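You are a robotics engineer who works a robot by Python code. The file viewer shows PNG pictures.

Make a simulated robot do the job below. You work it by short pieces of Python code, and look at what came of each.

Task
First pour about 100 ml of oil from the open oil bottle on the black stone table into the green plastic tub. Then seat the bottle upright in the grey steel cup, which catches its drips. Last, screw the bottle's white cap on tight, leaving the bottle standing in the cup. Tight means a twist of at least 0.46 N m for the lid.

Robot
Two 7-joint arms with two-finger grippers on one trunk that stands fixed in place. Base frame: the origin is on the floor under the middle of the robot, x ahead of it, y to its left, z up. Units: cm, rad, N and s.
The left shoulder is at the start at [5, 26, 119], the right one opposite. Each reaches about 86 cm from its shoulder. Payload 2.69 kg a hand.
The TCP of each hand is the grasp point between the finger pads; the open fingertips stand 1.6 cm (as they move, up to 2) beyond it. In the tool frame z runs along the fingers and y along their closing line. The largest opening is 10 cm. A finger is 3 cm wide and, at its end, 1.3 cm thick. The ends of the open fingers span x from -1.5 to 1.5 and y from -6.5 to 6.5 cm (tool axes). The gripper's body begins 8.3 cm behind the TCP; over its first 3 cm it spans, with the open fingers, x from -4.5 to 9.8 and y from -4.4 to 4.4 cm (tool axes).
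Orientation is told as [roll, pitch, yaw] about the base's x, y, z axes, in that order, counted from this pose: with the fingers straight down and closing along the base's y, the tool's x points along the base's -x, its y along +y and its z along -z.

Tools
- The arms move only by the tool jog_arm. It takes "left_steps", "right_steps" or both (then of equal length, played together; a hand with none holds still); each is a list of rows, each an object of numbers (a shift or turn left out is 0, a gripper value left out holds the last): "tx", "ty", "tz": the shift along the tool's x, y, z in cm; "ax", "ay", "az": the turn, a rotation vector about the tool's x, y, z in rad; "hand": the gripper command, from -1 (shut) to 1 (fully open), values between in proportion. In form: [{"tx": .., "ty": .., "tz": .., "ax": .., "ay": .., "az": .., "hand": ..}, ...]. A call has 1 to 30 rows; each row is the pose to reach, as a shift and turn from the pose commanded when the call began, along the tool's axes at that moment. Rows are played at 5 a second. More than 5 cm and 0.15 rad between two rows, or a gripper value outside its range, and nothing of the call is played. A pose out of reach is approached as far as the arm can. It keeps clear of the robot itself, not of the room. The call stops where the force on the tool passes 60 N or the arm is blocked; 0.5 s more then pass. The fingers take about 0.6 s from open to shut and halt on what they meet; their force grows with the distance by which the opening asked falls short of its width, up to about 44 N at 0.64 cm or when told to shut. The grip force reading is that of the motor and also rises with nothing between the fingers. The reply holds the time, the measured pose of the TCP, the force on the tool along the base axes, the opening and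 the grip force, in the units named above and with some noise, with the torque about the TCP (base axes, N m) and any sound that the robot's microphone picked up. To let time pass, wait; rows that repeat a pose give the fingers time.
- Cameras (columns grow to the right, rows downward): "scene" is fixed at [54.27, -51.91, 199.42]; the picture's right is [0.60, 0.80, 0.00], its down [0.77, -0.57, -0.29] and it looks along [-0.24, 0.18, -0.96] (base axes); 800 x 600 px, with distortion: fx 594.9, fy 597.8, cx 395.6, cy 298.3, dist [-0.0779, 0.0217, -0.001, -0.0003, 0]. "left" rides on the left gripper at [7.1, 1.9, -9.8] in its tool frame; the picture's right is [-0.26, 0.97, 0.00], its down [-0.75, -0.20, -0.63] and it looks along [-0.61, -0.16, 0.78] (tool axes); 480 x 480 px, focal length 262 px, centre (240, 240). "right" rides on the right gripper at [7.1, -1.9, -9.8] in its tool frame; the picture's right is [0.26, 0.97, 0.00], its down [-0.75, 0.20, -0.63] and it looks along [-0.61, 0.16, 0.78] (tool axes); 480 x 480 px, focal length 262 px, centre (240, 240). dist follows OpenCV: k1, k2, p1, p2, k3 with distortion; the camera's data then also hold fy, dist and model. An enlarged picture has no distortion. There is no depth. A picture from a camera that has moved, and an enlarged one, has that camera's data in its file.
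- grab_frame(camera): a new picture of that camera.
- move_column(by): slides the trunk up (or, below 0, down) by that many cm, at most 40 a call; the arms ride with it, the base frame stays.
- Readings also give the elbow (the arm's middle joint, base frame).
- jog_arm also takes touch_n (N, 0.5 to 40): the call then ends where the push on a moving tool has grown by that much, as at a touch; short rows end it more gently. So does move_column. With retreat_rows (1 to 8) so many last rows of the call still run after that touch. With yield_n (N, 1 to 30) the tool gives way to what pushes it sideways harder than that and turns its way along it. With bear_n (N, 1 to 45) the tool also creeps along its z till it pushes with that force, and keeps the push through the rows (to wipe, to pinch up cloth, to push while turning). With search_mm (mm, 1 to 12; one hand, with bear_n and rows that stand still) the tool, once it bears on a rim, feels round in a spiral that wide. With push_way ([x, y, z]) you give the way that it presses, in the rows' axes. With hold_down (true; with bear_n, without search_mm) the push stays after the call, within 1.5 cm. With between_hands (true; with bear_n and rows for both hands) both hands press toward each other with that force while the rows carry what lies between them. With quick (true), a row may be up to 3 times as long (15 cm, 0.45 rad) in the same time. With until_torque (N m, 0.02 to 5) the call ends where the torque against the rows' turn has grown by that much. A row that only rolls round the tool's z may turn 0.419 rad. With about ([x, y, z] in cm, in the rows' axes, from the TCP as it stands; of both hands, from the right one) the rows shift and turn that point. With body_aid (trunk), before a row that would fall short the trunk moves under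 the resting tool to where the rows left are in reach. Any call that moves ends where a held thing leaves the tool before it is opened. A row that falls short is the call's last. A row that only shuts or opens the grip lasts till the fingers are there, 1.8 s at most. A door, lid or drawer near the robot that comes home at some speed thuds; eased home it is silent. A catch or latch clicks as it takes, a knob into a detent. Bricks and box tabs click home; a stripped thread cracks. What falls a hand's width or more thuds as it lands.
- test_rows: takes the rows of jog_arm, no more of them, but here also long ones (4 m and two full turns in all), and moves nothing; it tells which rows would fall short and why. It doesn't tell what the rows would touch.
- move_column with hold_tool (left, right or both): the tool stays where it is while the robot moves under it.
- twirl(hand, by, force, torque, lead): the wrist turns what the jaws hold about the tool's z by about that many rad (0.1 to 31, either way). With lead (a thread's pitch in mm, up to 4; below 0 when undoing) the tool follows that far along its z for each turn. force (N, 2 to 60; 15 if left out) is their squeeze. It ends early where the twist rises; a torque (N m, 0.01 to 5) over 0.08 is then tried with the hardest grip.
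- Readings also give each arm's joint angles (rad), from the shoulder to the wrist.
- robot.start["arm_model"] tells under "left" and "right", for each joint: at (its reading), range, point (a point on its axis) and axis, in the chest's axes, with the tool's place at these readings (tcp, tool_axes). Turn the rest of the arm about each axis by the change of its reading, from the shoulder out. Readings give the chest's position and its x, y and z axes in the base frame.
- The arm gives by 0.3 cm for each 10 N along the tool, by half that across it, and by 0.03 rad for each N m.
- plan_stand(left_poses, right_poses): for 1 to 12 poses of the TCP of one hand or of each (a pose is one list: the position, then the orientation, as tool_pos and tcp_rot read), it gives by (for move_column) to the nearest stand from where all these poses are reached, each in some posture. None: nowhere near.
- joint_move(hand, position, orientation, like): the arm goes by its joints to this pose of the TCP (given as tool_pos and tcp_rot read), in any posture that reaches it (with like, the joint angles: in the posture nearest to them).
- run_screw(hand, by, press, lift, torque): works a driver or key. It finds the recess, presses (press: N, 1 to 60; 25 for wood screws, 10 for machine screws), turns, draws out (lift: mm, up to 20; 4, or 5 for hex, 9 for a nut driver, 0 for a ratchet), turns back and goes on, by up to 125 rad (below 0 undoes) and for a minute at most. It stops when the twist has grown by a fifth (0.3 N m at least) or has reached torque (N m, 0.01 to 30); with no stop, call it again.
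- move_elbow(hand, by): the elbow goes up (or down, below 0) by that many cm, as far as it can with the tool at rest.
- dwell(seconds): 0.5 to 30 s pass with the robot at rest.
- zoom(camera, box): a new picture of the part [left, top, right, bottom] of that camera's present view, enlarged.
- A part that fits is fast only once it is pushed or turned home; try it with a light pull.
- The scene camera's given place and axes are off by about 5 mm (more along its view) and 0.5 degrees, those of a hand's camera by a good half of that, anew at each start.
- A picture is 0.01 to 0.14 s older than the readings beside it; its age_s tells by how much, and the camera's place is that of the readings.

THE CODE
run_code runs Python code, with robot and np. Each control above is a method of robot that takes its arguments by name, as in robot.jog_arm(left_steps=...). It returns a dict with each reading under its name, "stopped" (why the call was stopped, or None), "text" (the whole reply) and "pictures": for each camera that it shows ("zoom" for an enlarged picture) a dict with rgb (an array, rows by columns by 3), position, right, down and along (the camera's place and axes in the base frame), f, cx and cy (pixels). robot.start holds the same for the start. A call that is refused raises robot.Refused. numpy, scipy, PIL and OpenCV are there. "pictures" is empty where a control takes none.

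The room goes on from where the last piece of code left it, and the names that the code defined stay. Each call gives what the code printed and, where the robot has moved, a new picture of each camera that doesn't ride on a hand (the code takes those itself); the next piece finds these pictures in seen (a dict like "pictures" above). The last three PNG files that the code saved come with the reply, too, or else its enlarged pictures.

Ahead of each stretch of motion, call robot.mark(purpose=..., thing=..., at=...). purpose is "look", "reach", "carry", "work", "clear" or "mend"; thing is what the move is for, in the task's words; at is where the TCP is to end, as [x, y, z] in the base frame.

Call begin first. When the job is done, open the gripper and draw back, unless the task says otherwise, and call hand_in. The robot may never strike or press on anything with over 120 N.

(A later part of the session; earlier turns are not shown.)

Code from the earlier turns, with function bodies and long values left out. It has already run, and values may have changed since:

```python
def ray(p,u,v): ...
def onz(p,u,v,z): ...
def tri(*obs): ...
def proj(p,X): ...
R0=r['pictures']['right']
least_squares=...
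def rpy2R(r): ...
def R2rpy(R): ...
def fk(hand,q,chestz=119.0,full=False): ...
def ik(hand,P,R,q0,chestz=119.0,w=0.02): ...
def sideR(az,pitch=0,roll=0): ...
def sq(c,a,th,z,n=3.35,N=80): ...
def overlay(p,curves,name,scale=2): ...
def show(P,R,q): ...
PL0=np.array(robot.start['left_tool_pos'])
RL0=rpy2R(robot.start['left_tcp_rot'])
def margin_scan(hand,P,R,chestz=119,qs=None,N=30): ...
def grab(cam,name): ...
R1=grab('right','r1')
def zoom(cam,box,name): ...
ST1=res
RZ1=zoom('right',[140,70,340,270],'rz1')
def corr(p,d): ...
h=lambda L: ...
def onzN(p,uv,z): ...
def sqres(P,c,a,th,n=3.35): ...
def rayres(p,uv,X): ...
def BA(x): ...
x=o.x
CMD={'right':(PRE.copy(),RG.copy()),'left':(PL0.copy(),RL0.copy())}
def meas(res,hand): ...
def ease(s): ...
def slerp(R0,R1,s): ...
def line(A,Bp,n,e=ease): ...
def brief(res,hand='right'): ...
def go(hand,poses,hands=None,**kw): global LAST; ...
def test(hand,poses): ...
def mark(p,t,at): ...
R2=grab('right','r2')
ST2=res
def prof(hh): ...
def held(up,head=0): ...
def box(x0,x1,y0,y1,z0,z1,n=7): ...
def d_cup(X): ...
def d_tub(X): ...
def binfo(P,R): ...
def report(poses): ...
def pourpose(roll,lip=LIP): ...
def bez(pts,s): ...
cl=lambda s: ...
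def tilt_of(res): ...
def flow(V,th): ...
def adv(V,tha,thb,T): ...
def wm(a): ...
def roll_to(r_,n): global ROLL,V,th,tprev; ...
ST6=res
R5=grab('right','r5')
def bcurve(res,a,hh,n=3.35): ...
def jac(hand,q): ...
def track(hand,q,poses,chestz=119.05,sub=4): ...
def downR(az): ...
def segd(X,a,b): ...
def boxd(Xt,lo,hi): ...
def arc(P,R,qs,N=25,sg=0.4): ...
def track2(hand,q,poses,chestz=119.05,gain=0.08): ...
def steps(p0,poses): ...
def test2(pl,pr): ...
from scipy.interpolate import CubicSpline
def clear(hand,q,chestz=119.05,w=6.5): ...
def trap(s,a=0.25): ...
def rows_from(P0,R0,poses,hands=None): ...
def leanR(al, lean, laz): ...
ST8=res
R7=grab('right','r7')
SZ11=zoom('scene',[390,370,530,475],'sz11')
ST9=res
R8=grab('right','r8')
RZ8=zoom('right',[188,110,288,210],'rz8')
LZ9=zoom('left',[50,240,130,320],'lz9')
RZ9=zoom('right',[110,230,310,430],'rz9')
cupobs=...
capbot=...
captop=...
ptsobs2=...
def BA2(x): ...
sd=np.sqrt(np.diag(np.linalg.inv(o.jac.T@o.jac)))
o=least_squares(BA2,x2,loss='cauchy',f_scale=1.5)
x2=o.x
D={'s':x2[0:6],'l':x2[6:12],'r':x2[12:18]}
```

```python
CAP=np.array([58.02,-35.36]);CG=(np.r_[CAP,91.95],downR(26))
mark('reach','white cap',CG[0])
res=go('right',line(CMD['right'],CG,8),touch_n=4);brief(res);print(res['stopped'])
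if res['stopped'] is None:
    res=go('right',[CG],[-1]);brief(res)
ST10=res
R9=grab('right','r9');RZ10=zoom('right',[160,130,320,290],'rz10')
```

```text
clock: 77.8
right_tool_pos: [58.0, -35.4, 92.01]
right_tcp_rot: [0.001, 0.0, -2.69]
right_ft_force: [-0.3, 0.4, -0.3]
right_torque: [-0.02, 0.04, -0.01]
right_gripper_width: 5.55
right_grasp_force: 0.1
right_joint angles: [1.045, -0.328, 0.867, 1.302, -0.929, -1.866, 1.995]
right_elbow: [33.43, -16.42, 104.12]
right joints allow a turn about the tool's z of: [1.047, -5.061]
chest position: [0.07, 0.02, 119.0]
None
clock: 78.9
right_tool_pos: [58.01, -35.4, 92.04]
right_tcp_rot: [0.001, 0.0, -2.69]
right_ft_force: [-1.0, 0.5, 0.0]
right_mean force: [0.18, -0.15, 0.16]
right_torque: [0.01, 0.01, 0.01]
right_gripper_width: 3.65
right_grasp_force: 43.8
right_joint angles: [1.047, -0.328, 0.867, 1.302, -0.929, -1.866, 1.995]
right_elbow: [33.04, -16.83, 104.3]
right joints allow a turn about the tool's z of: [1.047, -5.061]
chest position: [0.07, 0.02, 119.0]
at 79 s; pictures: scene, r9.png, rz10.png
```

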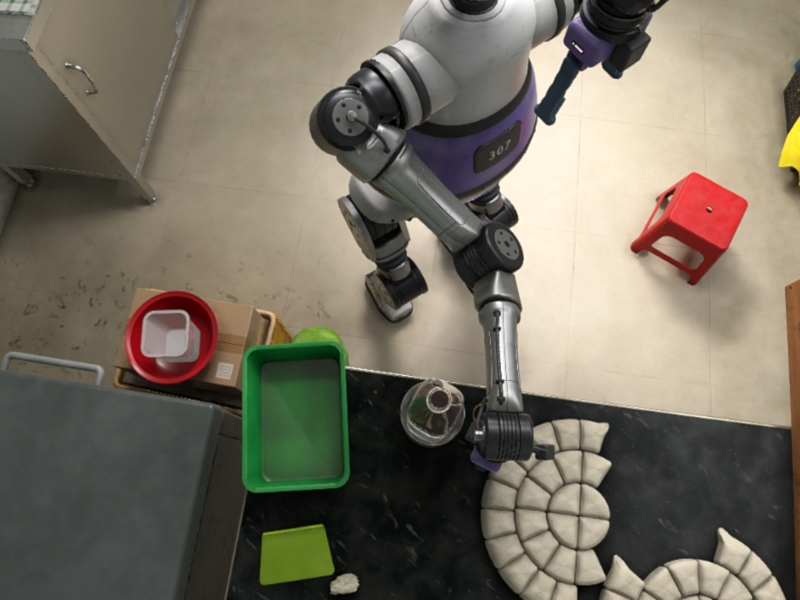

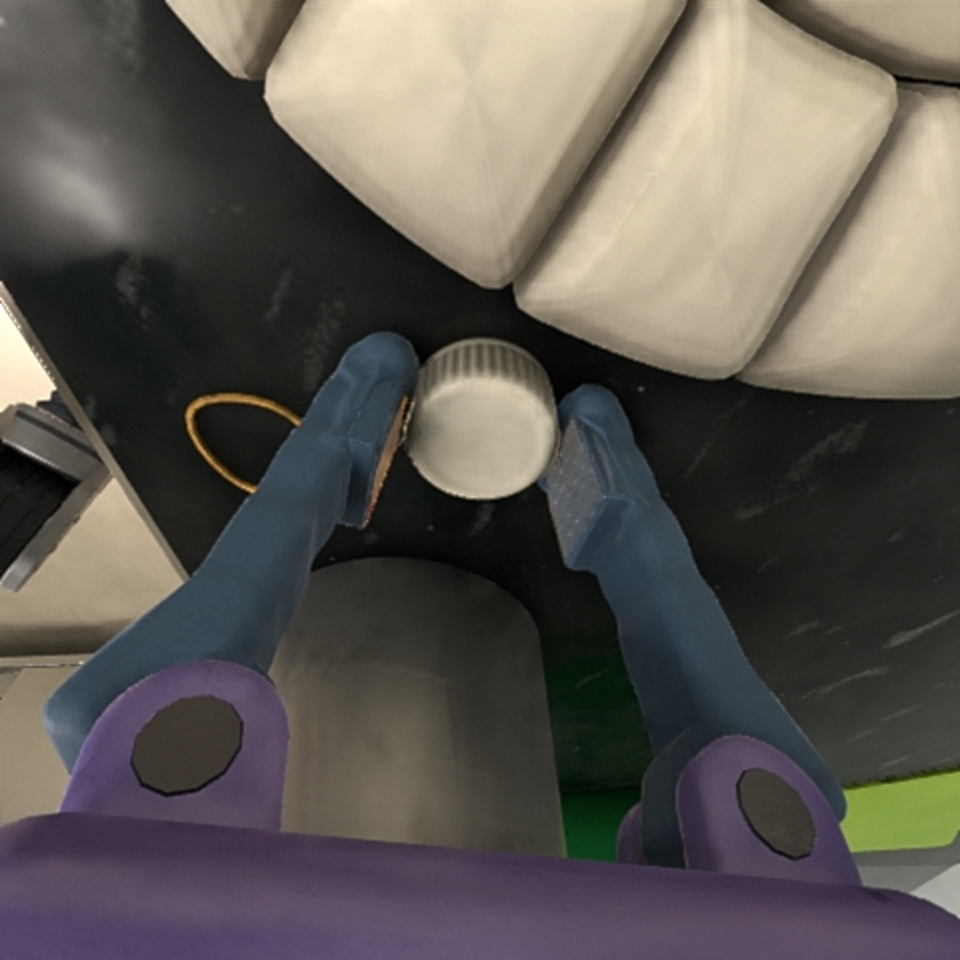

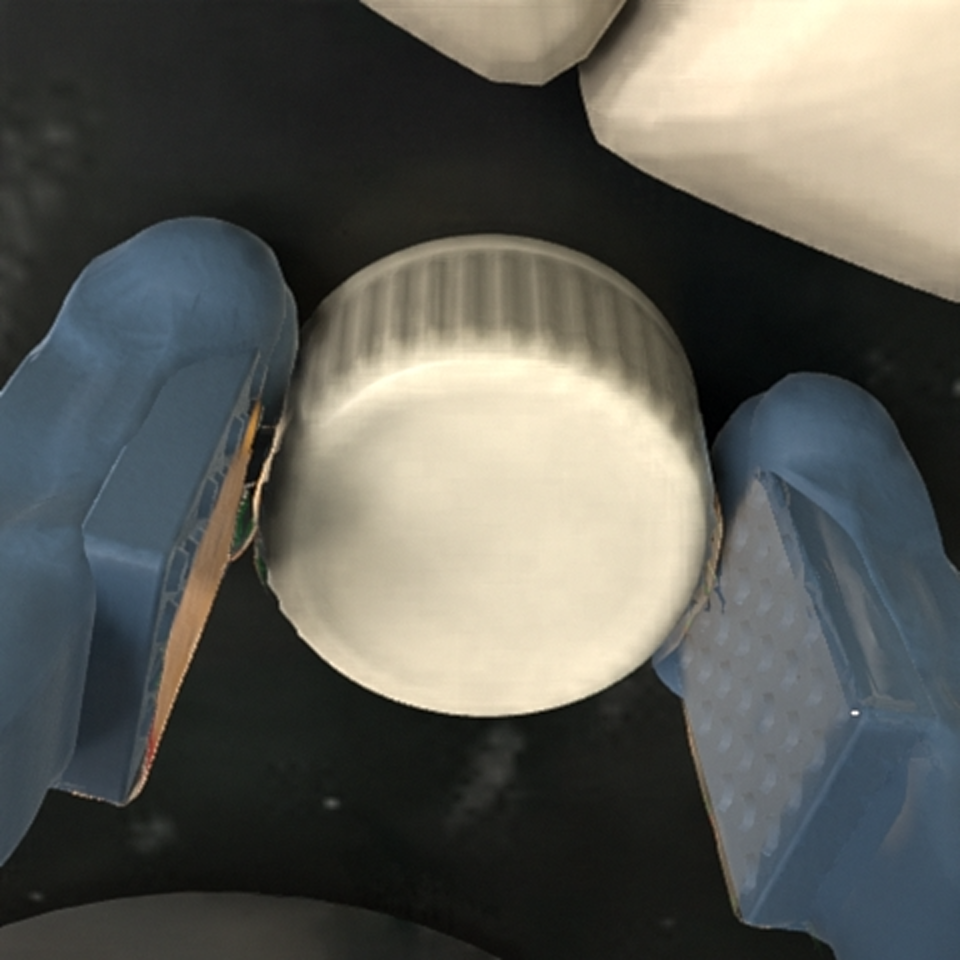

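```python
def toolcam(p,hand='right'):
    q=dict(p);sg=1 if hand=='right' else -1
    q['position']=np.array([7.13,-1.88*sg,-9.74]);q['right']=np.array([0.2588*sg,0.9659,0]);al=np.array([-0.608,0.1635*sg,0.777]);al/=np.linalg.norm(al);q['along']=al;q['down']=np.cross(al,q['right'])
    return corr(q,D[hand[0]])
p=toolcam(RZ10)
cb=h([(320,305),(360,272),(420,244),(490,234),(560,244),(620,277),(665,322),(690,375)]);ct=h([(280,607),(320,655),(380,696),(440,713),(490,717),(550,709),(610,685),(650,655)])
def fcap(v): return np.r_[np.linalg.norm(onzN(p,cb,v[2])[:,:2]-v[:2],axis=1)-1.81,np.linalg.norm(onzN(p,ct,v[2]-1.66)[:,:2]-v[:2],axis=1)-1.84]
o=least_squares(fcap,[0,0,2.2]);print('cap in tool',o.x,np.abs(o.fun).max());CAPT=o.x
NECK=np.array([48.15,-40.32])
for zl,al in ((108,80),(114,110),(121,150)):
    lift=line(CG,(np.r_[CAP+[1,0.3],zl],downR(al)),12)
    ql=track2('right',ST10['right_joint angles'],lift)[-1][0];print(zl,ql)
    for qo in ([-0.45,2.37,0.56,1.45,-0.87,1.6,-2.5],[2.42,-0.3,2.2,1.47,-2.45,-1.47,-2.5]):
        al2=170 if qo[1]>0 else 265
        q,e=ik('right',np.r_[NECK,125],downR(al2),np.array(qo));print(' ',q,e)
        for s_ in np.linspace(0,1,9):
            qq=ql+(q-ql)*s_;P,R,pts=fk('right',qq,full=True);print('     ',P,R[:,2],pts[3],clear('right',qq,w=4.5))
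```

```text
cap in tool [0.012 0.005 2.17 ] 0.037313362678715434
108 [ 1.438 -0.354  1.016  1.219 -1.255 -1.994  0.984]
  [-0.453  2.388  0.604  1.383 -0.863  1.683 -2.682] 7.081558256367046e-06
      [ 59.02 -35.06 107.95] [ 0. -0. -1.] [ 36.402 -16.142 115.863] [8.54  9.329 3.314]
      [ 54.781 -60.895 101.178] [ 0.037 -0.461 -0.887] [ 36.204 -27.261 108.145] [-3.39   5.266  1.791]
      [ 42.618 -82.417 106.034] [-0.072 -0.881 -0.468] [ 30.931 -38.229 102.533] [ 6.577 15.122 20.091]
      [ 32.164 -92.676 122.131] [-0.061 -0.983  0.173] [ 22.515 -47.783 101.34 ] [17.399 26.517 37.093]
      [ 31.268 -89.407 140.809] [ 0.255 -0.69   0.677] [ 13.842 -54.828 105.44 ] [28.474 35.12  40.96 ]
      [ 39.563 -76.245 150.935] [ 0.731 -0.18   0.658] [  7.816 -58.557 113.978] [35.812 37.689 39.211]
      [ 49.224 -60.311 147.595] [0.97  0.231 0.074] [  6.408 -58.546 124.649] [35.99  35.558 30.937]
      [ 52.403 -47.775 135.7  ] [ 0.684  0.295 -0.667] [ 10.018 -54.8   134.444] [31.099 29.728 15.511]
      [ 48.15 -40.32 125.  ] [ 0. -0. -1.] [ 17.346 -47.752 140.622] [23.853 22.396  5.924]
  [ 2.477 -0.306  2.133  1.383 -2.436 -1.585 -2.311] 7.27951186904791e-06
      [ 59.02 -35.06 107.95] [ 0. -0. -1.] [ 36.402 -16.142 115.863] [8.54  9.329 3.314]
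      [ 58.053 -37.7   111.11 ] [ 0.028  0.001 -1.   ] [ 36.646 -16.453 119.709] [ 9.425 10.518  1.478]
      [ 56.708 -39.701 113.754] [ 0.041  0.008 -0.999] [ 36.409 -16.732 123.552] [11.097 12.139  0.659]
      [ 55.171 -41.053 115.968] [ 0.043  0.02  -0.999] [ 35.695 -16.976 127.336] [13.175 13.852  2.093]
      [ 53.586 -41.793 117.875] [ 0.037  0.033 -0.999] [ 34.517 -17.184 131.006] [15.418 15.516  2.936]
      [ 52.047 -41.993 119.61 ] [ 0.026  0.042 -0.999] [ 32.89  -17.355 134.509] [17.683 17.113  0.787]
      [ 50.614 -41.748 121.303] [ 0.013  0.043 -0.999] [ 30.837 -17.491 137.793] [19.899 18.716  2.248]
      [ 49.312 -41.159 123.068] [ 0.003  0.03  -1.   ] [ 28.383 -17.591 140.809] [22.063 20.441  3.946]
      [ 48.15 -40.32 125.  ] [ 0. -0. -1.] [ 25.561 -17.657 143.51 ] [24.235 22.395  5.917]
114 [ 1.627 -0.355  1.148  1.138 -1.426 -1.994  0.459]
  [-0.453  2.388  0.604  1.383 -0.863  1.683 -2.682] 7.081558256367046e-06
      [ 59.02 -35.06 113.95] [ 0. -0. -1.] [ 36.481 -16.232 121.581] [12.609 14.175  4.111]
      [ 55.294 -60.948 104.855] [ 0.032 -0.414 -0.91 ] [ 37.527 -27.358 113.231] [-2.507  7.787  4.683]
      [ 41.758 -83.199 106.964] [-0.111 -0.838 -0.534] [ 32.897 -38.317 106.225] [ 5.617 17.44  22.122]
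      [ 28.738 -94.474 121.993] [-0.16  -0.981  0.108] [ 24.346 -47.851 103.463] [16.059 29.029 39.846]
      [ 26.188 -91.785 141.836] [ 0.131 -0.728  0.673] [ 14.964 -54.868 106.332] [27.67 38.08 44.9 ]
      [ 35.141 -78.377 153.759] [ 0.655 -0.23   0.72 ] [  8.079 -58.57  114.223] [36.41  40.72  43.631]
      [ 47.021 -61.601 150.832] [0.97  0.194 0.143] [  6.093 -58.541 124.749] [37.713 38.102 32.892]
      [ 52.019 -48.208 137.571] [ 0.716  0.279 -0.64 ] [  9.636 -54.79  134.582] [32.379 31.227 17.482]
      [ 48.15 -40.32 125.  ] [ 0. -0. -1.] [ 17.346 -47.752 140.622] [23.853 22.396  5.924]
  [ 2.477 -0.306  2.133  1.383 -2.436 -1.585 -2.311] 7.27951186904791e-06
      [ 59.02 -35.06 113.95] [ 0. -0. -1.] [ 36.481 -16.232 121.581] [12.609 14.175  4.111]
      [ 57.879 -37.244 116.256] [ 0.026  0.004 -1.   ] [ 36.154 -16.507 124.693] [13.722 15.169  3.263]
      [ 56.5   -38.966 118.133] [ 0.04   0.011 -0.999] [ 35.512 -16.754 127.756] [15.159 16.286  2.915]
      [ 55.    -40.208 119.649] [ 0.044  0.02  -0.999] [ 34.561 -16.974 130.739] [16.755 17.394  3.286]
      [ 53.472 -40.982 120.892] [ 0.041  0.028 -0.999] [ 33.31  -17.166 133.616] [18.392 18.431  3.113]
      [ 51.985 -41.323 121.957] [ 0.032  0.033 -0.999] [ 31.771 -17.33  136.357] [19.988 19.395  2.842]
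      [ 50.585 -41.284 122.941] [ 0.02   0.032 -0.999] [ 29.956 -17.466 138.937] [21.494 20.328  3.807]
      [ 49.302 -40.929 123.93 ] [ 0.008  0.022 -1.   ] [ 27.88  -17.574 141.33 ] [22.9   21.306  4.787]
      [ 48.15 -40.32 125.  ] [ 0. -0. -1.] [ 25.561 -17.657 143.51 ] [24.235 22.395  5.917]
121 [ 1.848 -0.316  1.32   0.983 -1.613 -1.994 -0.186]
  [-0.453  2.388  0.604  1.383 -0.863  1.683 -2.682] 7.081558256367046e-06
      [ 59.02 -35.06 120.95] [ 0. -0. -1.] [ 35.616 -17.584 128.217] [17.659 20.433  6.133]
      [ 56.535 -60.89  108.693] [ 0.045 -0.339 -0.94 ] [ 37.958 -28.61  119.317] [ 2.054 11.699  6.382]
      [ 41.658 -84.154 106.773] [-0.121 -0.764 -0.634] [ 34.156 -39.327 110.91 ] [ 5.63  20.383 25.506]
      [ 25.055 -96.991 119.986] [-0.248 -0.969 -0.014] [ 25.688 -48.54  106.466] [15.929 32.343 42.845]
      [ 19.614 -95.265 141.551] [-0.014 -0.779  0.627] [ 15.773 -55.23  107.925] [27.506 42.067 50.491]
      [ 28.942 -81.527 156.621] [ 0.549 -0.302  0.78 ] [  8.151 -58.665 114.973] [36.719 44.899 47.755]
      [ 43.82  -63.459 154.951] [0.962 0.142 0.233] [  5.668 -58.475 125.17 ] [39.735 41.564 35.658]
      [ 51.488 -48.774 140.102] [ 0.755  0.259 -0.602] [  9.204 -54.695 134.877] [34.022 33.238 20.17 ]
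      [ 48.15 -40.32 125.  ] [ 0. -0. -1.] [ 17.346 -47.752 140.622] [23.853 22.396  5.924]
  [ 2.477 -0.306  2.133  1.383 -2.436 -1.585 -2.311] 7.27951186904791e-06
      [ 59.02 -35.06 120.95] [ 0. -0. -1.] [ 35.616 -17.584 128.217] [17.659 20.433  6.133]
      [ 57.882 -36.827 122.423] [ 0.03   0.006 -1.   ] [ 34.888 -17.661 130.415] [18.74  21.     6.131]
      [ 56.574 -38.297 123.506] [ 0.049  0.011 -0.999] [ 33.998 -17.718 132.552] [19.856 21.501  6.613]
      [ 55.163 -39.438 124.244] [ 0.058  0.016 -0.998] [ 32.952 -17.755 134.616] [20.933 21.898  6.692]
      [ 53.706 -40.237 124.696] [ 0.058  0.02  -0.998] [ 31.754 -17.773 136.598] [21.921 22.172  5.876]
      [ 52.247 -40.698 124.931] [ 0.05   0.022 -0.999] [ 30.41  -17.772 138.488] [22.772 22.327  5.707]
      [ 50.82  -40.842 125.016] [ 0.036  0.021 -0.999] [ 28.925 -17.752 140.276] [23.449 22.389  5.776]
      [ 49.448 -40.702 125.02 ] [ 0.019  0.014 -1.   ] [ 27.307 -17.713 141.953] [23.937 22.401  5.84 ]
      [ 48.15 -40.32 125.  ] [ 0. -0. -1.] [ 25.561 -17.657 143.51 ] [24.235 22.395  5.917]
at 79 s; pictures: none, as the robot has not moved
```

```python
N=30;TOPN=np.r_[NECK,122.6]
RLH=sideR(-68,5,180);LC=np.r_[NECK,105.0];LPRE=LC-9*RLH[:,2]
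def mkD(lean,laz,xo=1.0):
    WP=np.array([[*CAP,91.95,0],[*(CAP+[xo*.5,0.2]),101,0],[*(CAP+[xo,0.2]),111.5,0.15*lean],[CAP[0]-1.2,CAP[1]-1.0,120,0.7*lean],[NECK[0]+3.8,NECK[1]+1.3,123.2,lean],[*TOPN,0]])
    from scipy.interpolate import PchipInterpolator
    cs=CubicSpline([0,0.2,0.42,0.63,0.8,1],WP[:,:3],bc_type='natural');pl=PchipInterpolator([0,0.2,0.42,0.63,0.8,1],WP[:,3]);out=[]
    for k in range(1,N+1):
        s_=trap(k/N,0.15);out.append((cs(s_),leanR(26+239*trap((s_-0.08)/0.92,0.15),float(pl(s_)),laz)))
    return out
pathDL=[(bez([PL0,[42,14,118],[38,2,108],LPRE-14*RLH[:,2],LPRE],trap(k/N,0.25)),slerp(RL0,RLH,ease(cl(k/19)))) for k in range(1,N+1)]
tl=track2('left',ST10['left_joint angles'],pathDL)
for (P,R),(q,n) in list(zip(pathDL,tl))[2::3]: print(P,q,round(n,2),fk('left',q,full=True)[2][3])
for lean,laz in ((12,170),(18,170),(24,170)):
    pathD=mkD(lean,laz);tr=track2('right',ST10['right_joint angles'],pathD)
    print(lean,steps(CG,pathD),steps(CMD['left'],pathDL),test2(pathDL,pathD))
    for (P,R),(q,n) in list(zip(pathD,tr))[2::3]: print('  ',P,q,round(n,2),fk('right',q,full=True)[2][3],clear('right',q,w=4.3))
```

```text
[ 31.411  -3.804 136.78 ] [ 2.436  0.08  -1.388  1.329  2.324 -1.864  1.408] 0.0 [ 26.157  26.682 144.399]
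[ 34.27    0.599 130.761] [ 2.327  0.372 -1.386  1.781  2.102 -1.567  1.323] 0.0 [ 27.634  36.153 140.858]
[ 37.076   3.437 122.86 ] [ 2.131  0.671 -1.425  2.216  1.697 -1.188  1.235] 0.01 [ 27.78   44.97  133.641]
[ 38.557   1.973 116.544] [ 1.85   0.815 -1.537  2.436  1.047 -0.822  1.237] 0.0 [ 28.142  48.639 125.715]
[ 39.33   -2.881 112.048] [ 1.465  0.743 -1.55   2.389  0.375 -0.605  1.261] 0.0 [ 30.514  46.858 116.327]
[ 40.035  -9.966 109.081] [ 1.227  0.528 -1.513  2.197  0.045 -0.5    1.229] 0.02 [ 32.825  40.907 109.165]
[ 41.138 -18.169 107.297] [ 1.178  0.265 -1.518  1.968 -0.021 -0.52   1.219] 0.0 [ 34.949  32.708 106.703]
[ 42.818 -26.018 106.334] [ 1.17   0.028 -1.521  1.692 -0.04  -0.481  1.218] 0.0 [ 35.465  24.921 106.2  ]
[ 44.25  -30.594 105.914] [ 1.173 -0.112 -1.519  1.492 -0.045 -0.42   1.219] 0.0 [ 35.078  20.343 106.49 ]
[ 44.791 -32.007 105.784] [ 1.176 -0.156 -1.518  1.421 -0.046 -0.394  1.22 ] 0.0 [ 34.842  18.893 106.666]
12 (np.float64(1.8905752450104336), 0.21073952988076106) (np.float64(3.124722108777271), 0.1440980019304945) every row is in reach
   [ 58.102 -35.317  93.694] [ 1.071 -0.323  0.855  1.302 -0.936 -1.9    1.994] 0.0 [ 33.508 -16.947 104.912] [2.25  2.286 2.4  ]
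   [ 58.359 -35.206  98.55 ] [ 1.148 -0.313  0.827  1.301 -0.972 -1.984  1.898] 0.0 [ 34.602 -17.225 107.174] [4.479 3.839 2.551]
   [ 58.749 -35.117 104.073] [ 1.315 -0.342  0.934  1.261 -1.141 -1.997  1.324] 0.0 [ 35.9   -16.436 112.154] [6.287 6.531 2.544]
   [ 59.032 -35.123 109.723] [ 1.509 -0.35   1.079  1.171 -1.332 -1.996  0.683] 0.0 [ 36.605 -16.343 117.995] [ 9.701 10.871  3.274]
   [ 58.703 -35.344 115.122] [ 1.712 -0.329  1.268  1.048 -1.552 -1.997  0.071] 0.0 [ 36.448 -17.155 124.089] [13.503 15.48   4.23 ]
   [ 57.094 -36.207 119.614] [ 1.913 -0.283  1.524  0.944 -1.838 -1.997 -0.537] 0.0 [ 35.347 -18.686 129.894] [16.888 19.079  4.708]
   [ 53.836 -38.034 122.458] [ 2.05  -0.265  1.697  0.987 -2.074 -1.989 -1.22 ] 0.0 [ 33.84  -19.278 133.703] [19.189 20.63   4.551]
   [ 50.688 -39.581 123.372] [ 2.184 -0.281  1.858  1.13  -2.262 -1.89  -1.906] 0.0 [ 31.687 -18.684 137.094] [20.901 20.741  4.381]
   [ 48.752 -40.186 122.902] [ 2.304 -0.346  1.95   1.351 -2.297 -1.696 -2.355] 0.0 [ 29.029 -16.544 139.648] [21.716 20.198  3.695]
   [ 48.15 -40.32 122.6 ] [ 2.353 -0.374  1.981  1.444 -2.288 -1.607 -2.413] 0.0 [ 27.827 -15.651 140.563] [21.74  19.948  3.459]
18 (np.float64(1.8905752450104336), 0.2126680187090999) (np.float64(3.124722108777271), 0.1440980019304945) every row is in reach
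   [ 58.102 -35.317  93.694] [ 1.071 -0.323  0.855  1.302 -0.936 -1.9    1.994] 0.0 [ 33.508 -16.947 104.912] [2.25  2.286 2.4  ]
   [ 58.359 -35.206  98.55 ] [ 1.148 -0.313  0.827  1.301 -0.972 -1.984  1.898] 0.0 [ 34.602 -17.225 107.174] [4.479 3.839 2.551]
   [ 58.749 -35.117 104.073] [ 1.316 -0.342  0.935  1.258 -1.143 -1.997  1.325] 0.0 [ 35.911 -16.448 112.188] [6.296 6.554 2.558]
   [ 59.032 -35.123 109.723] [ 1.518 -0.347  1.092  1.157 -1.346 -1.997  0.687] 0.0 [ 36.646 -16.457 118.24 ] [ 9.745 10.99   3.259]
   [ 58.703 -35.344 115.122] [ 1.741 -0.314  1.325  1.002 -1.605 -1.996  0.09 ] 0.0 [ 36.444 -17.653 124.893] [13.612 15.742  4.245]
   [ 57.094 -36.207 119.614] [ 1.971 -0.23   1.692  0.841 -1.983 -1.997 -0.47 ] 0.01 [ 35.102 -20.391 131.471] [16.983 19.42   4.62 ]
   [ 53.836 -38.034 122.458] [ 2.127 -0.177  1.953  0.86  -2.294 -1.997 -1.107] 0.02 [ 33.265 -22.026 135.685] [19.255 20.791  4.467]
   [ 50.688 -39.581 123.372] [ 2.27  -0.181  2.117  1.027 -2.489 -1.893 -1.775] 0.0 [ 30.75  -21.734 139.294] [21.034 20.679  4.187]
   [ 48.752 -40.186 122.902] [ 2.441 -0.253  2.209  1.32  -2.513 -1.615 -2.218] 0.0 [ 26.769 -19.296 142.964] [22.106 20.154  3.616]
   [ 48.15 -40.32 122.6 ] [ 2.512 -0.284  2.238  1.444 -2.492 -1.484 -2.281] 0.0 [ 24.911 -18.266 144.236] [21.948 19.948  3.459]
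24 (np.float64(1.8905752450104336), 0.2153388898062374) (np.float64(3.124722108777271), 0.1440980019304945) every row is in reach
   [ 58.102 -35.317  93.694] [ 1.071 -0.323  0.855  1.302 -0.936 -1.9    1.994] 0.0 [ 33.508 -16.947 104.912] [2.25  2.286 2.4  ]
   [ 58.359 -35.206  98.55 ] [ 1.148 -0.313  0.827  1.301 -0.972 -1.984  1.898] 0.0 [ 34.602 -17.225 107.174] [4.479 3.839 2.551]
   [ 58.749 -35.117 104.073] [ 1.318 -0.342  0.937  1.256 -1.145 -1.997  1.325] 0.0 [ 35.923 -16.461 112.223] [6.306 6.578 2.572]
   [ 59.032 -35.123 109.723] [ 1.527 -0.344  1.107  1.142 -1.361 -1.997  0.69 ] 0.0 [ 36.685 -16.568 118.502] [ 9.792 11.11   3.245]
   [ 58.703 -35.344 115.122] [ 1.768 -0.297  1.383  0.955 -1.658 -1.996  0.111] 0.0 [ 36.441 -18.233 125.652] [13.683 15.999  4.269]
   [ 57.094 -36.207 119.614] [ 2.033 -0.155  1.929  0.728 -2.185 -1.997 -0.376] 0.02 [ 34.749 -22.762 133.059] [16.962 19.742  4.546]
   [ 53.836 -38.034 122.458] [ 2.203 -0.029  2.366  0.719 -2.643 -1.997 -0.926] 0.63 [ 32.478 -26.436 137.381] [19.029 20.91   4.563]
   [ 50.688 -39.581 123.372] [ 2.309 -0.066  2.358  0.921 -2.702 -1.942 -1.643] 0.0 [ 30.369 -25.217 140.187] [20.69  20.573  3.999]
   [ 48.752 -40.186 122.902] [ 2.506 -0.171  2.369  1.289 -2.664 -1.593 -2.115] 0.0 [ 25.59  -21.754 144.517] [22.106 20.107  3.541]
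   [ 48.15 -40.32 122.6 ] [ 2.58  -0.225  2.359  1.444 -2.602 -1.433 -2.205] 0.0 [ 23.486 -20.016 145.75 ] [21.948 19.948  3.459]
at 79 s; pictures: scene
```

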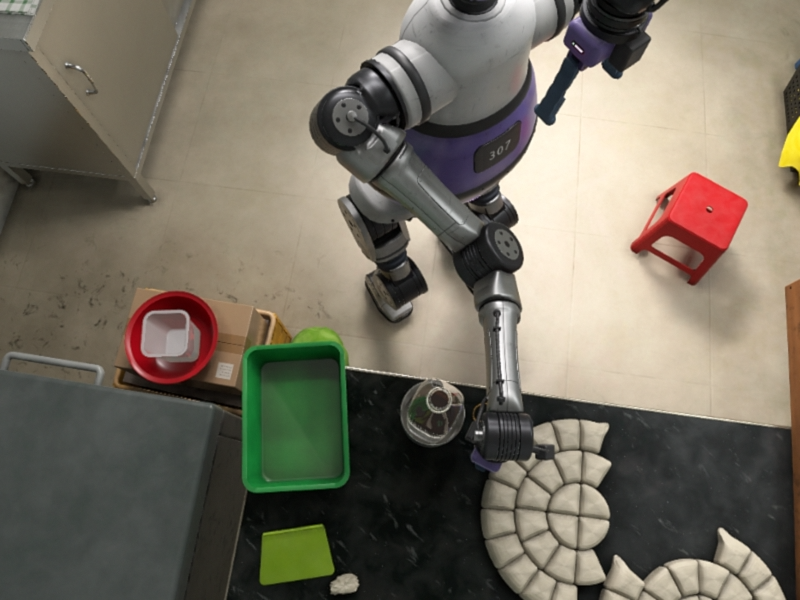

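```python
def go2(pl,pr,hl=None,hr=None,**kw):
    global LAST
    res=robot.jog_arm(left_steps=rows_from(*CMD['left'],pl,hl),right_steps=rows_from(*CMD['right'],pr,hr),**kw)
    for hd,ps in (('left',pl),('right',pr)): CMD[hd]=(np.array(ps[-1][0]),ps[-1][1]) if res['stopped'] is None else meas(res,hd)
    LAST=res;return res
pathD=mkD(17,170)
LH=LC-1.8*RLH[:,2]
exr=[(np.r_[NECK,118.5],downR(a_)) for a_ in (265,180,90,0,-25)]
t=test2(pathDL[1::2]+[(LH,RLH)]*5,pathD[1::2]+exr);print(t)
if t.startswith('every'):
    mark('carry','white cap',[*NECK,119])
    res=go2(pathDL,pathD,quick=True);brief(res,'both');ST11=res
    R11=grab('right','r11');L11=grab('left','l11');SZ13=zoom('scene',[360,310,560,460],'sz13')
```

```text
every row is in reach
clock: 85.2
left_tool_pos: [44.83, -32.12, 105.91]
left_tcp_rot: [0.006, -1.482, -1.19]
left_ft_force: [0.3, -0.9, -0.1]
left_torque: [-0.02, 0.0, 0.02]
left_gripper_width: 10.01
left_grasp_force: 0.1
left_joint angles: [1.145, -0.162, -1.482, 1.415, 0.0, -0.393, 1.131]
left_elbow: [34.66, 18.81, 105.8]
right_tool_pos: [48.02, -40.28, 122.68]
right_tcp_rot: [0.0, 0.006, 1.478]
right_ft_force: [-0.4, -0.5, -0.3]
right_torque: [-0.01, 0.01, 0.02]
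right_gripper_width: 3.65
right_grasp_force: 43.1
right_joint angles: [2.412, -0.353, 2.072, 1.447, -2.36, -1.559, -2.363]
right_elbow: [27.0, -16.42, 141.84]
left joints allow a turn about the tool's z of: [5.76, -1.222]
right joints allow a turn about the tool's z of: [0.175, -0.873]
chest position: [0.07, 0.02, 119.0]
at 85 s; pictures: scene, r11.png, l11.png, sz13.png
```

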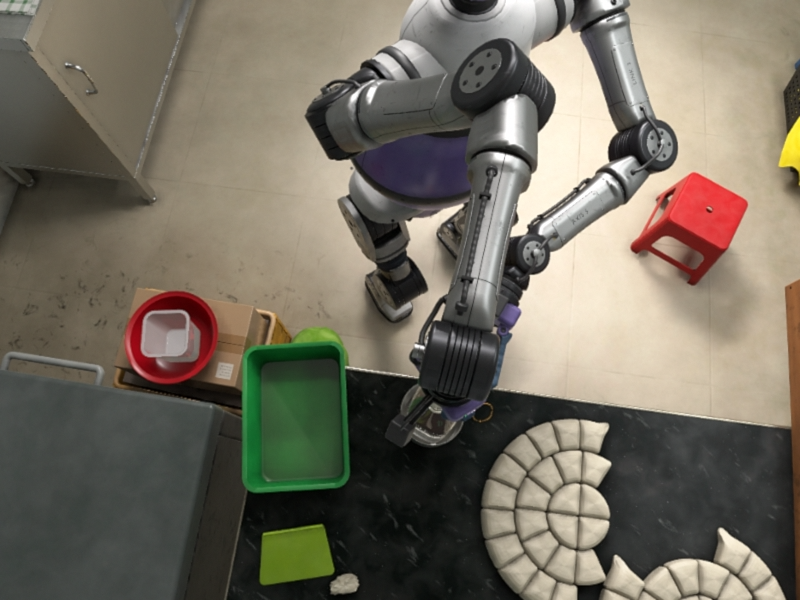

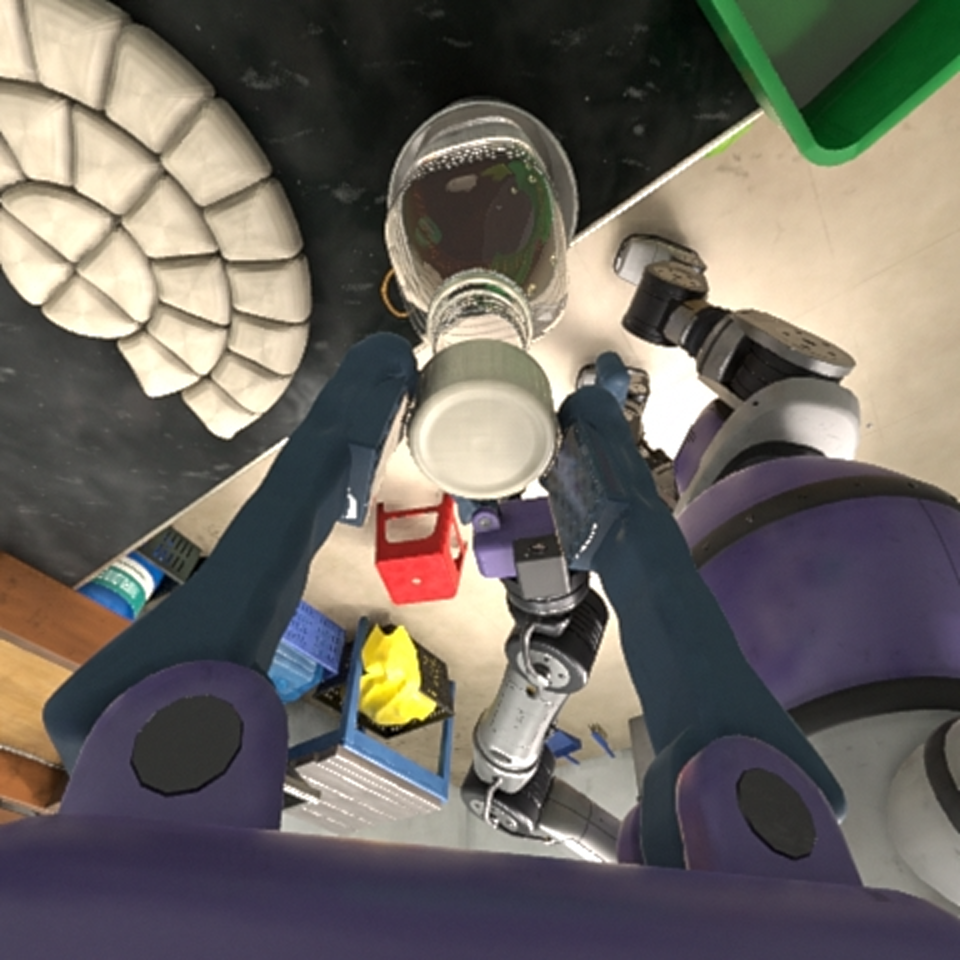

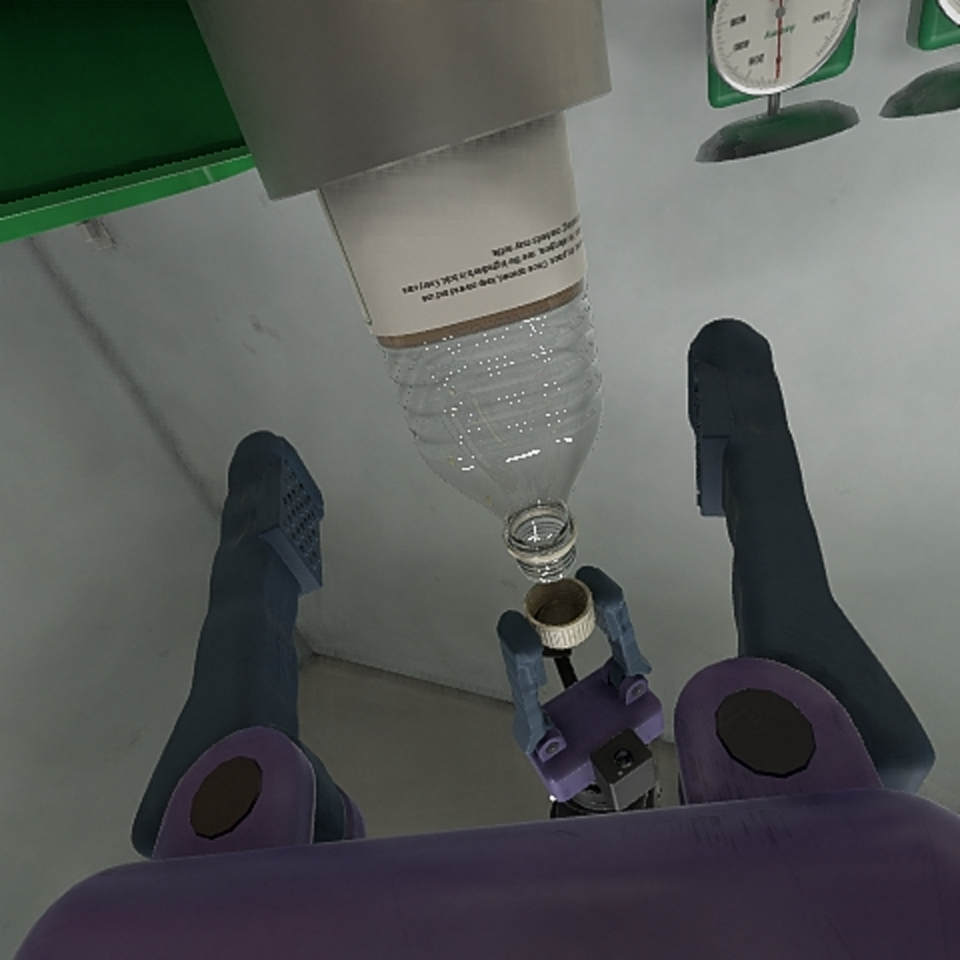

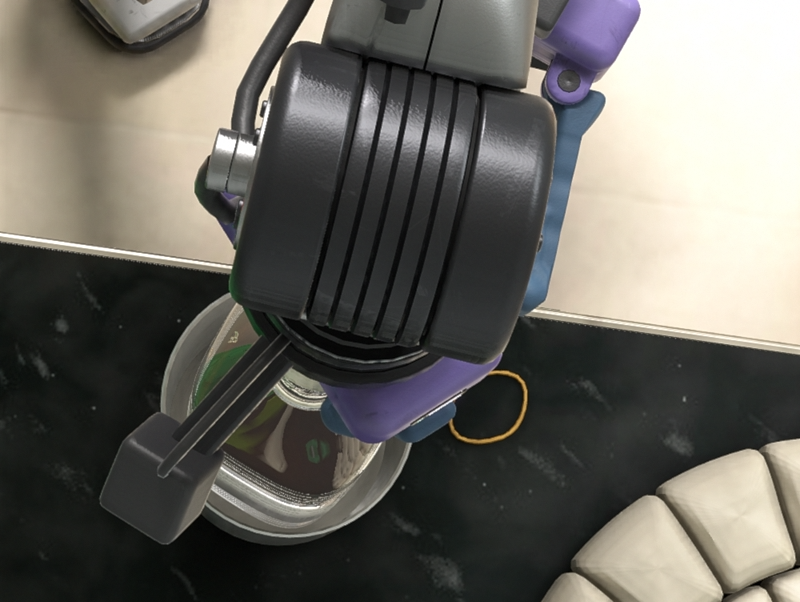

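```python
LZ11=zoom('left',[140,40,340,240],'lz11')
BC=np.array([48.12,-40.3]);TH=np.radians(-68)
cur=[(sq(BC,3.98,TH,103.75),(0,0,255)),(sq(BC,3.95,TH,108.4),(0,255,0)),(sq(NECK,1.83,0,115.3,2),(255,0,0)),(sq((48.02,-40.25),5.4,0,99.38,2),(255,0,0))]
overlay(corr(L11,D['l']),cur,'ov')
overlay(corr(SZ11,D['s']),cur,'ov2',1.5)
```

```text
at 85 s; pictures: lz11.png, ov.png, ov2.png
```

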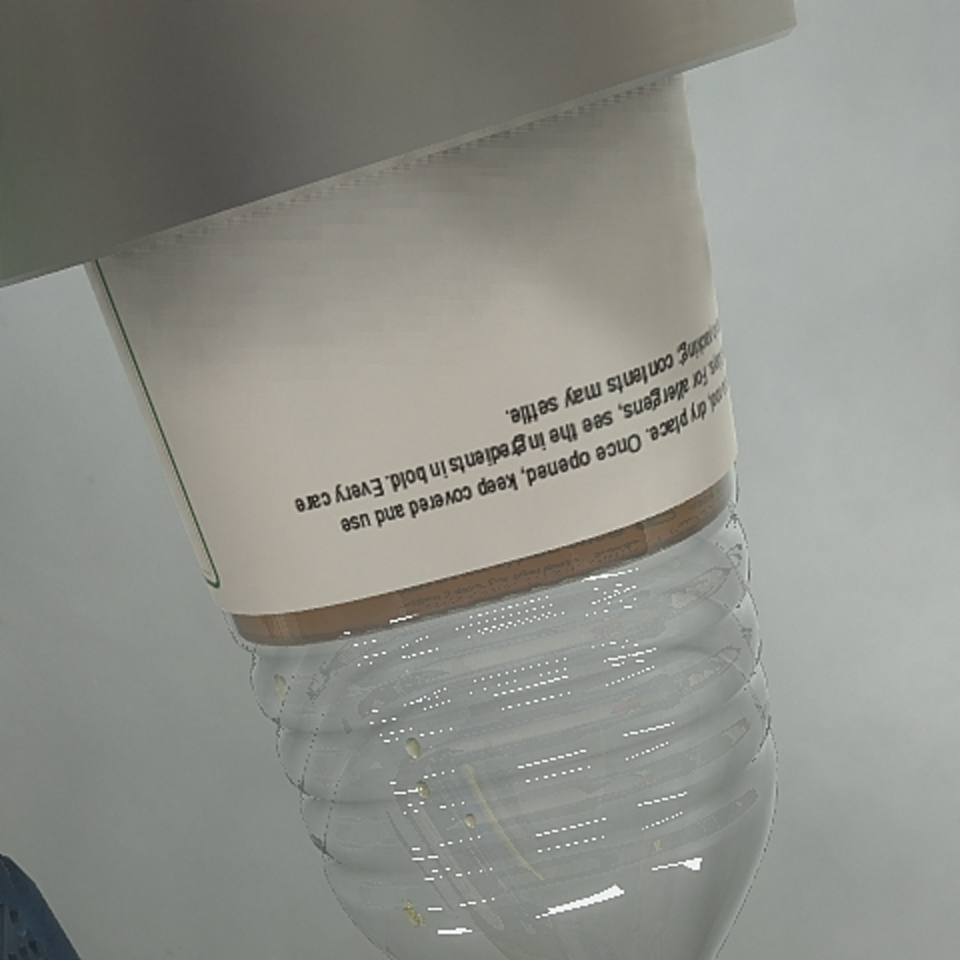

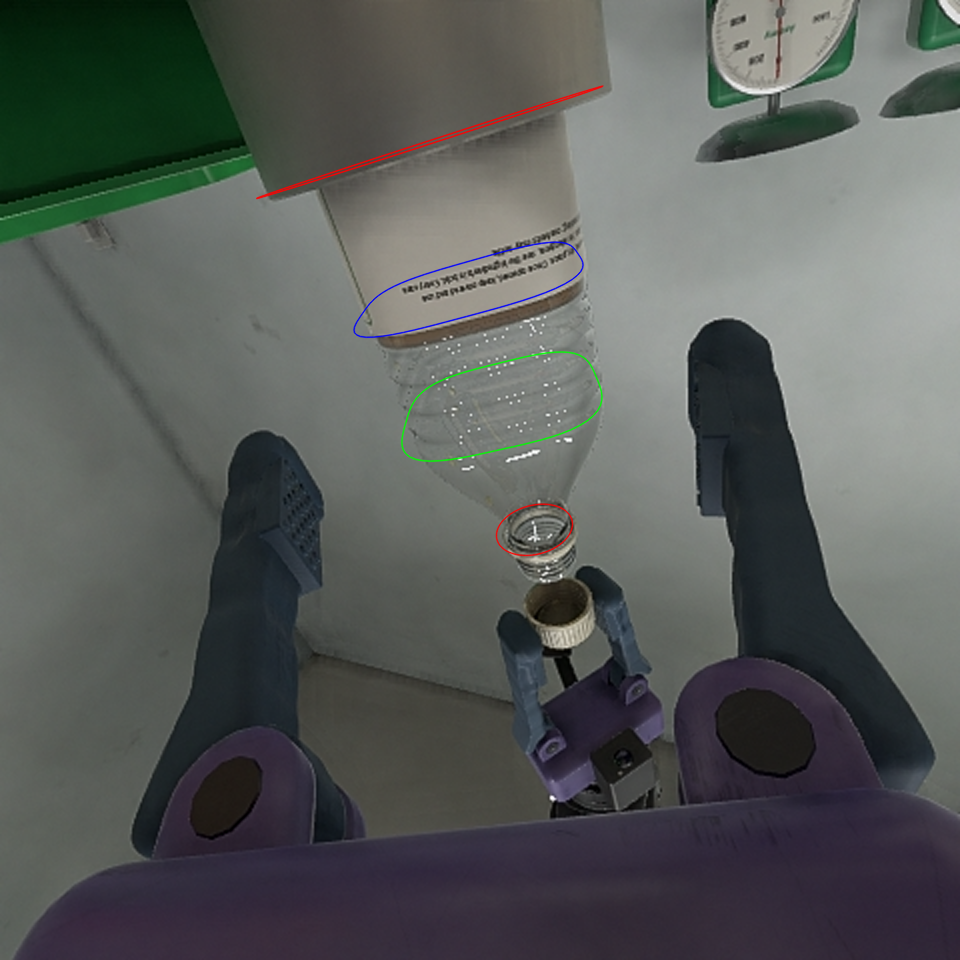

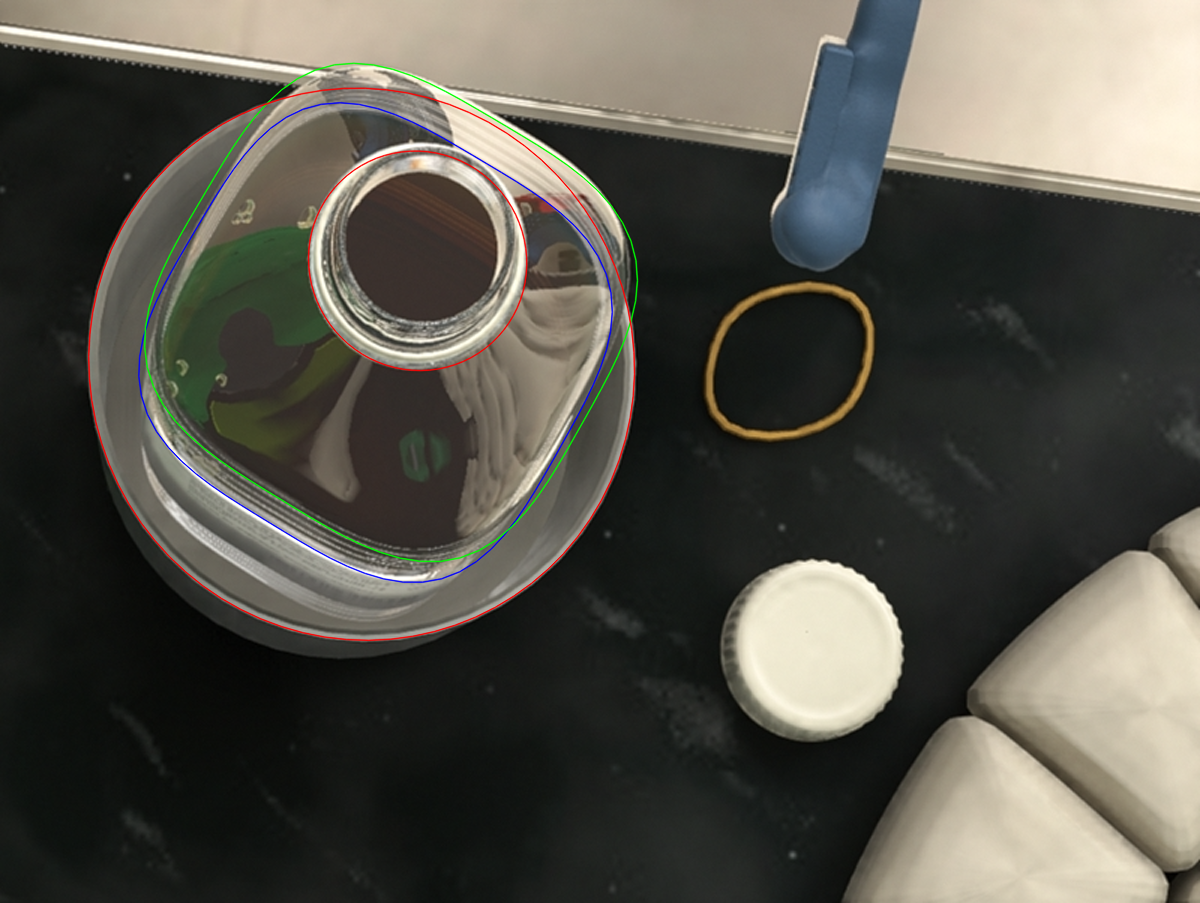

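```python
def hit(p,uv,c,th,a,b=None,n=3.35):
    b=b or a;o,d=ray(p,*uv);t=np.linspace(3,90,17400);X=o+np.outer(t,d)
    dd=(X[:,:2]-c)@np.array([[np.cos(th),-np.sin(th)],[np.sin(th),np.cos(th)]])
    i=np.argmax(np.abs(dd[:,0]/a)**n+np.abs(dd[:,1]/b)**n<1);return X[i,2]
B=x2[22:28];p=corr(RZ1,D['r'])
z0=hit(p,h((480,548)),B[:2],B[3],3.99)
print('before: label',z0,[(nm,a,round(hit(p,h((480,v)),B[:2],B[3],a)-z0,2)) for nm,v in (('g1',480),('oil',422),('g3',345)) for a in (3.95,3.75)])
p=corr(LZ11,D['l']);z0=hit(p,h((480,563)),BC,TH,3.99)
print('after: label',z0,[(nm,a,round(hit(p,h((480,v)),BC,TH,a)-z0,2)) for nm,v in (('oil',603),('g1',632),('g2',700)) for a in (3.95,3.75)])
def width_from(p,e1,e2,th,a):
    def f(v):
        r=[]
        for uv,sg in [(u,1) for u in e1]+[(u,-1) for u in e2]:
            o,d=ray(p,*uv);nrm=np.array([-d[1],d[0]]);nrm/=np.linalg.norm(nrm)
            Rm=np.array([[np.cos(th),-np.sin(th)],[np.sin(th),np.cos(th)]])
            X=(sq((0,0),1,0,0,N=400)[:,:2]*[a,v[0]]+[0,v[1]])@Rm.T+BC;s_=(X-o[:2])@nrm
            r.append(s_.min() if abs(s_.min())<abs(s_.max()) else s_.max())
        return r
    return least_squares(f,[3.9,0]).x
print('half width, lateral offset',width_from(p,h([(85,265),(226,605)]),h([(685,75),(737,460)]),TH,3.99))
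LZ12=zoom('left',[175,120,315,260],'lz12');RZ11=zoom('right',[165,40,315,190],'rz11');LZ13=zoom('left',[225,240,325,340],'lz13')
```

```text
before: label 103.30830473476495 [('g1', 3.95, np.float64(1.24)), ('g1', 3.75, np.float64(1.07)), ('oil', 3.95, np.float64(2.22)), ('oil', 3.75, np.float64(2.06)), ('g3', 3.95, np.float64(3.39)), ('g3', 3.75, np.float64(3.24))]
after: label 103.82436780467023 [('oil', 3.95, np.float64(0.49)), ('oil', 3.75, np.float64(0.55)), ('g1', 3.95, np.float64(0.84)), ('g1', 3.75, np.float64(0.91)), ('g2', 3.95, np.float64(1.72)), ('g2', 3.75, np.float64(1.8))]
half width, lateral offset [3.744 0.373]
at 85 s; pictures: lz12.png, rz11.png, lz13.png
```

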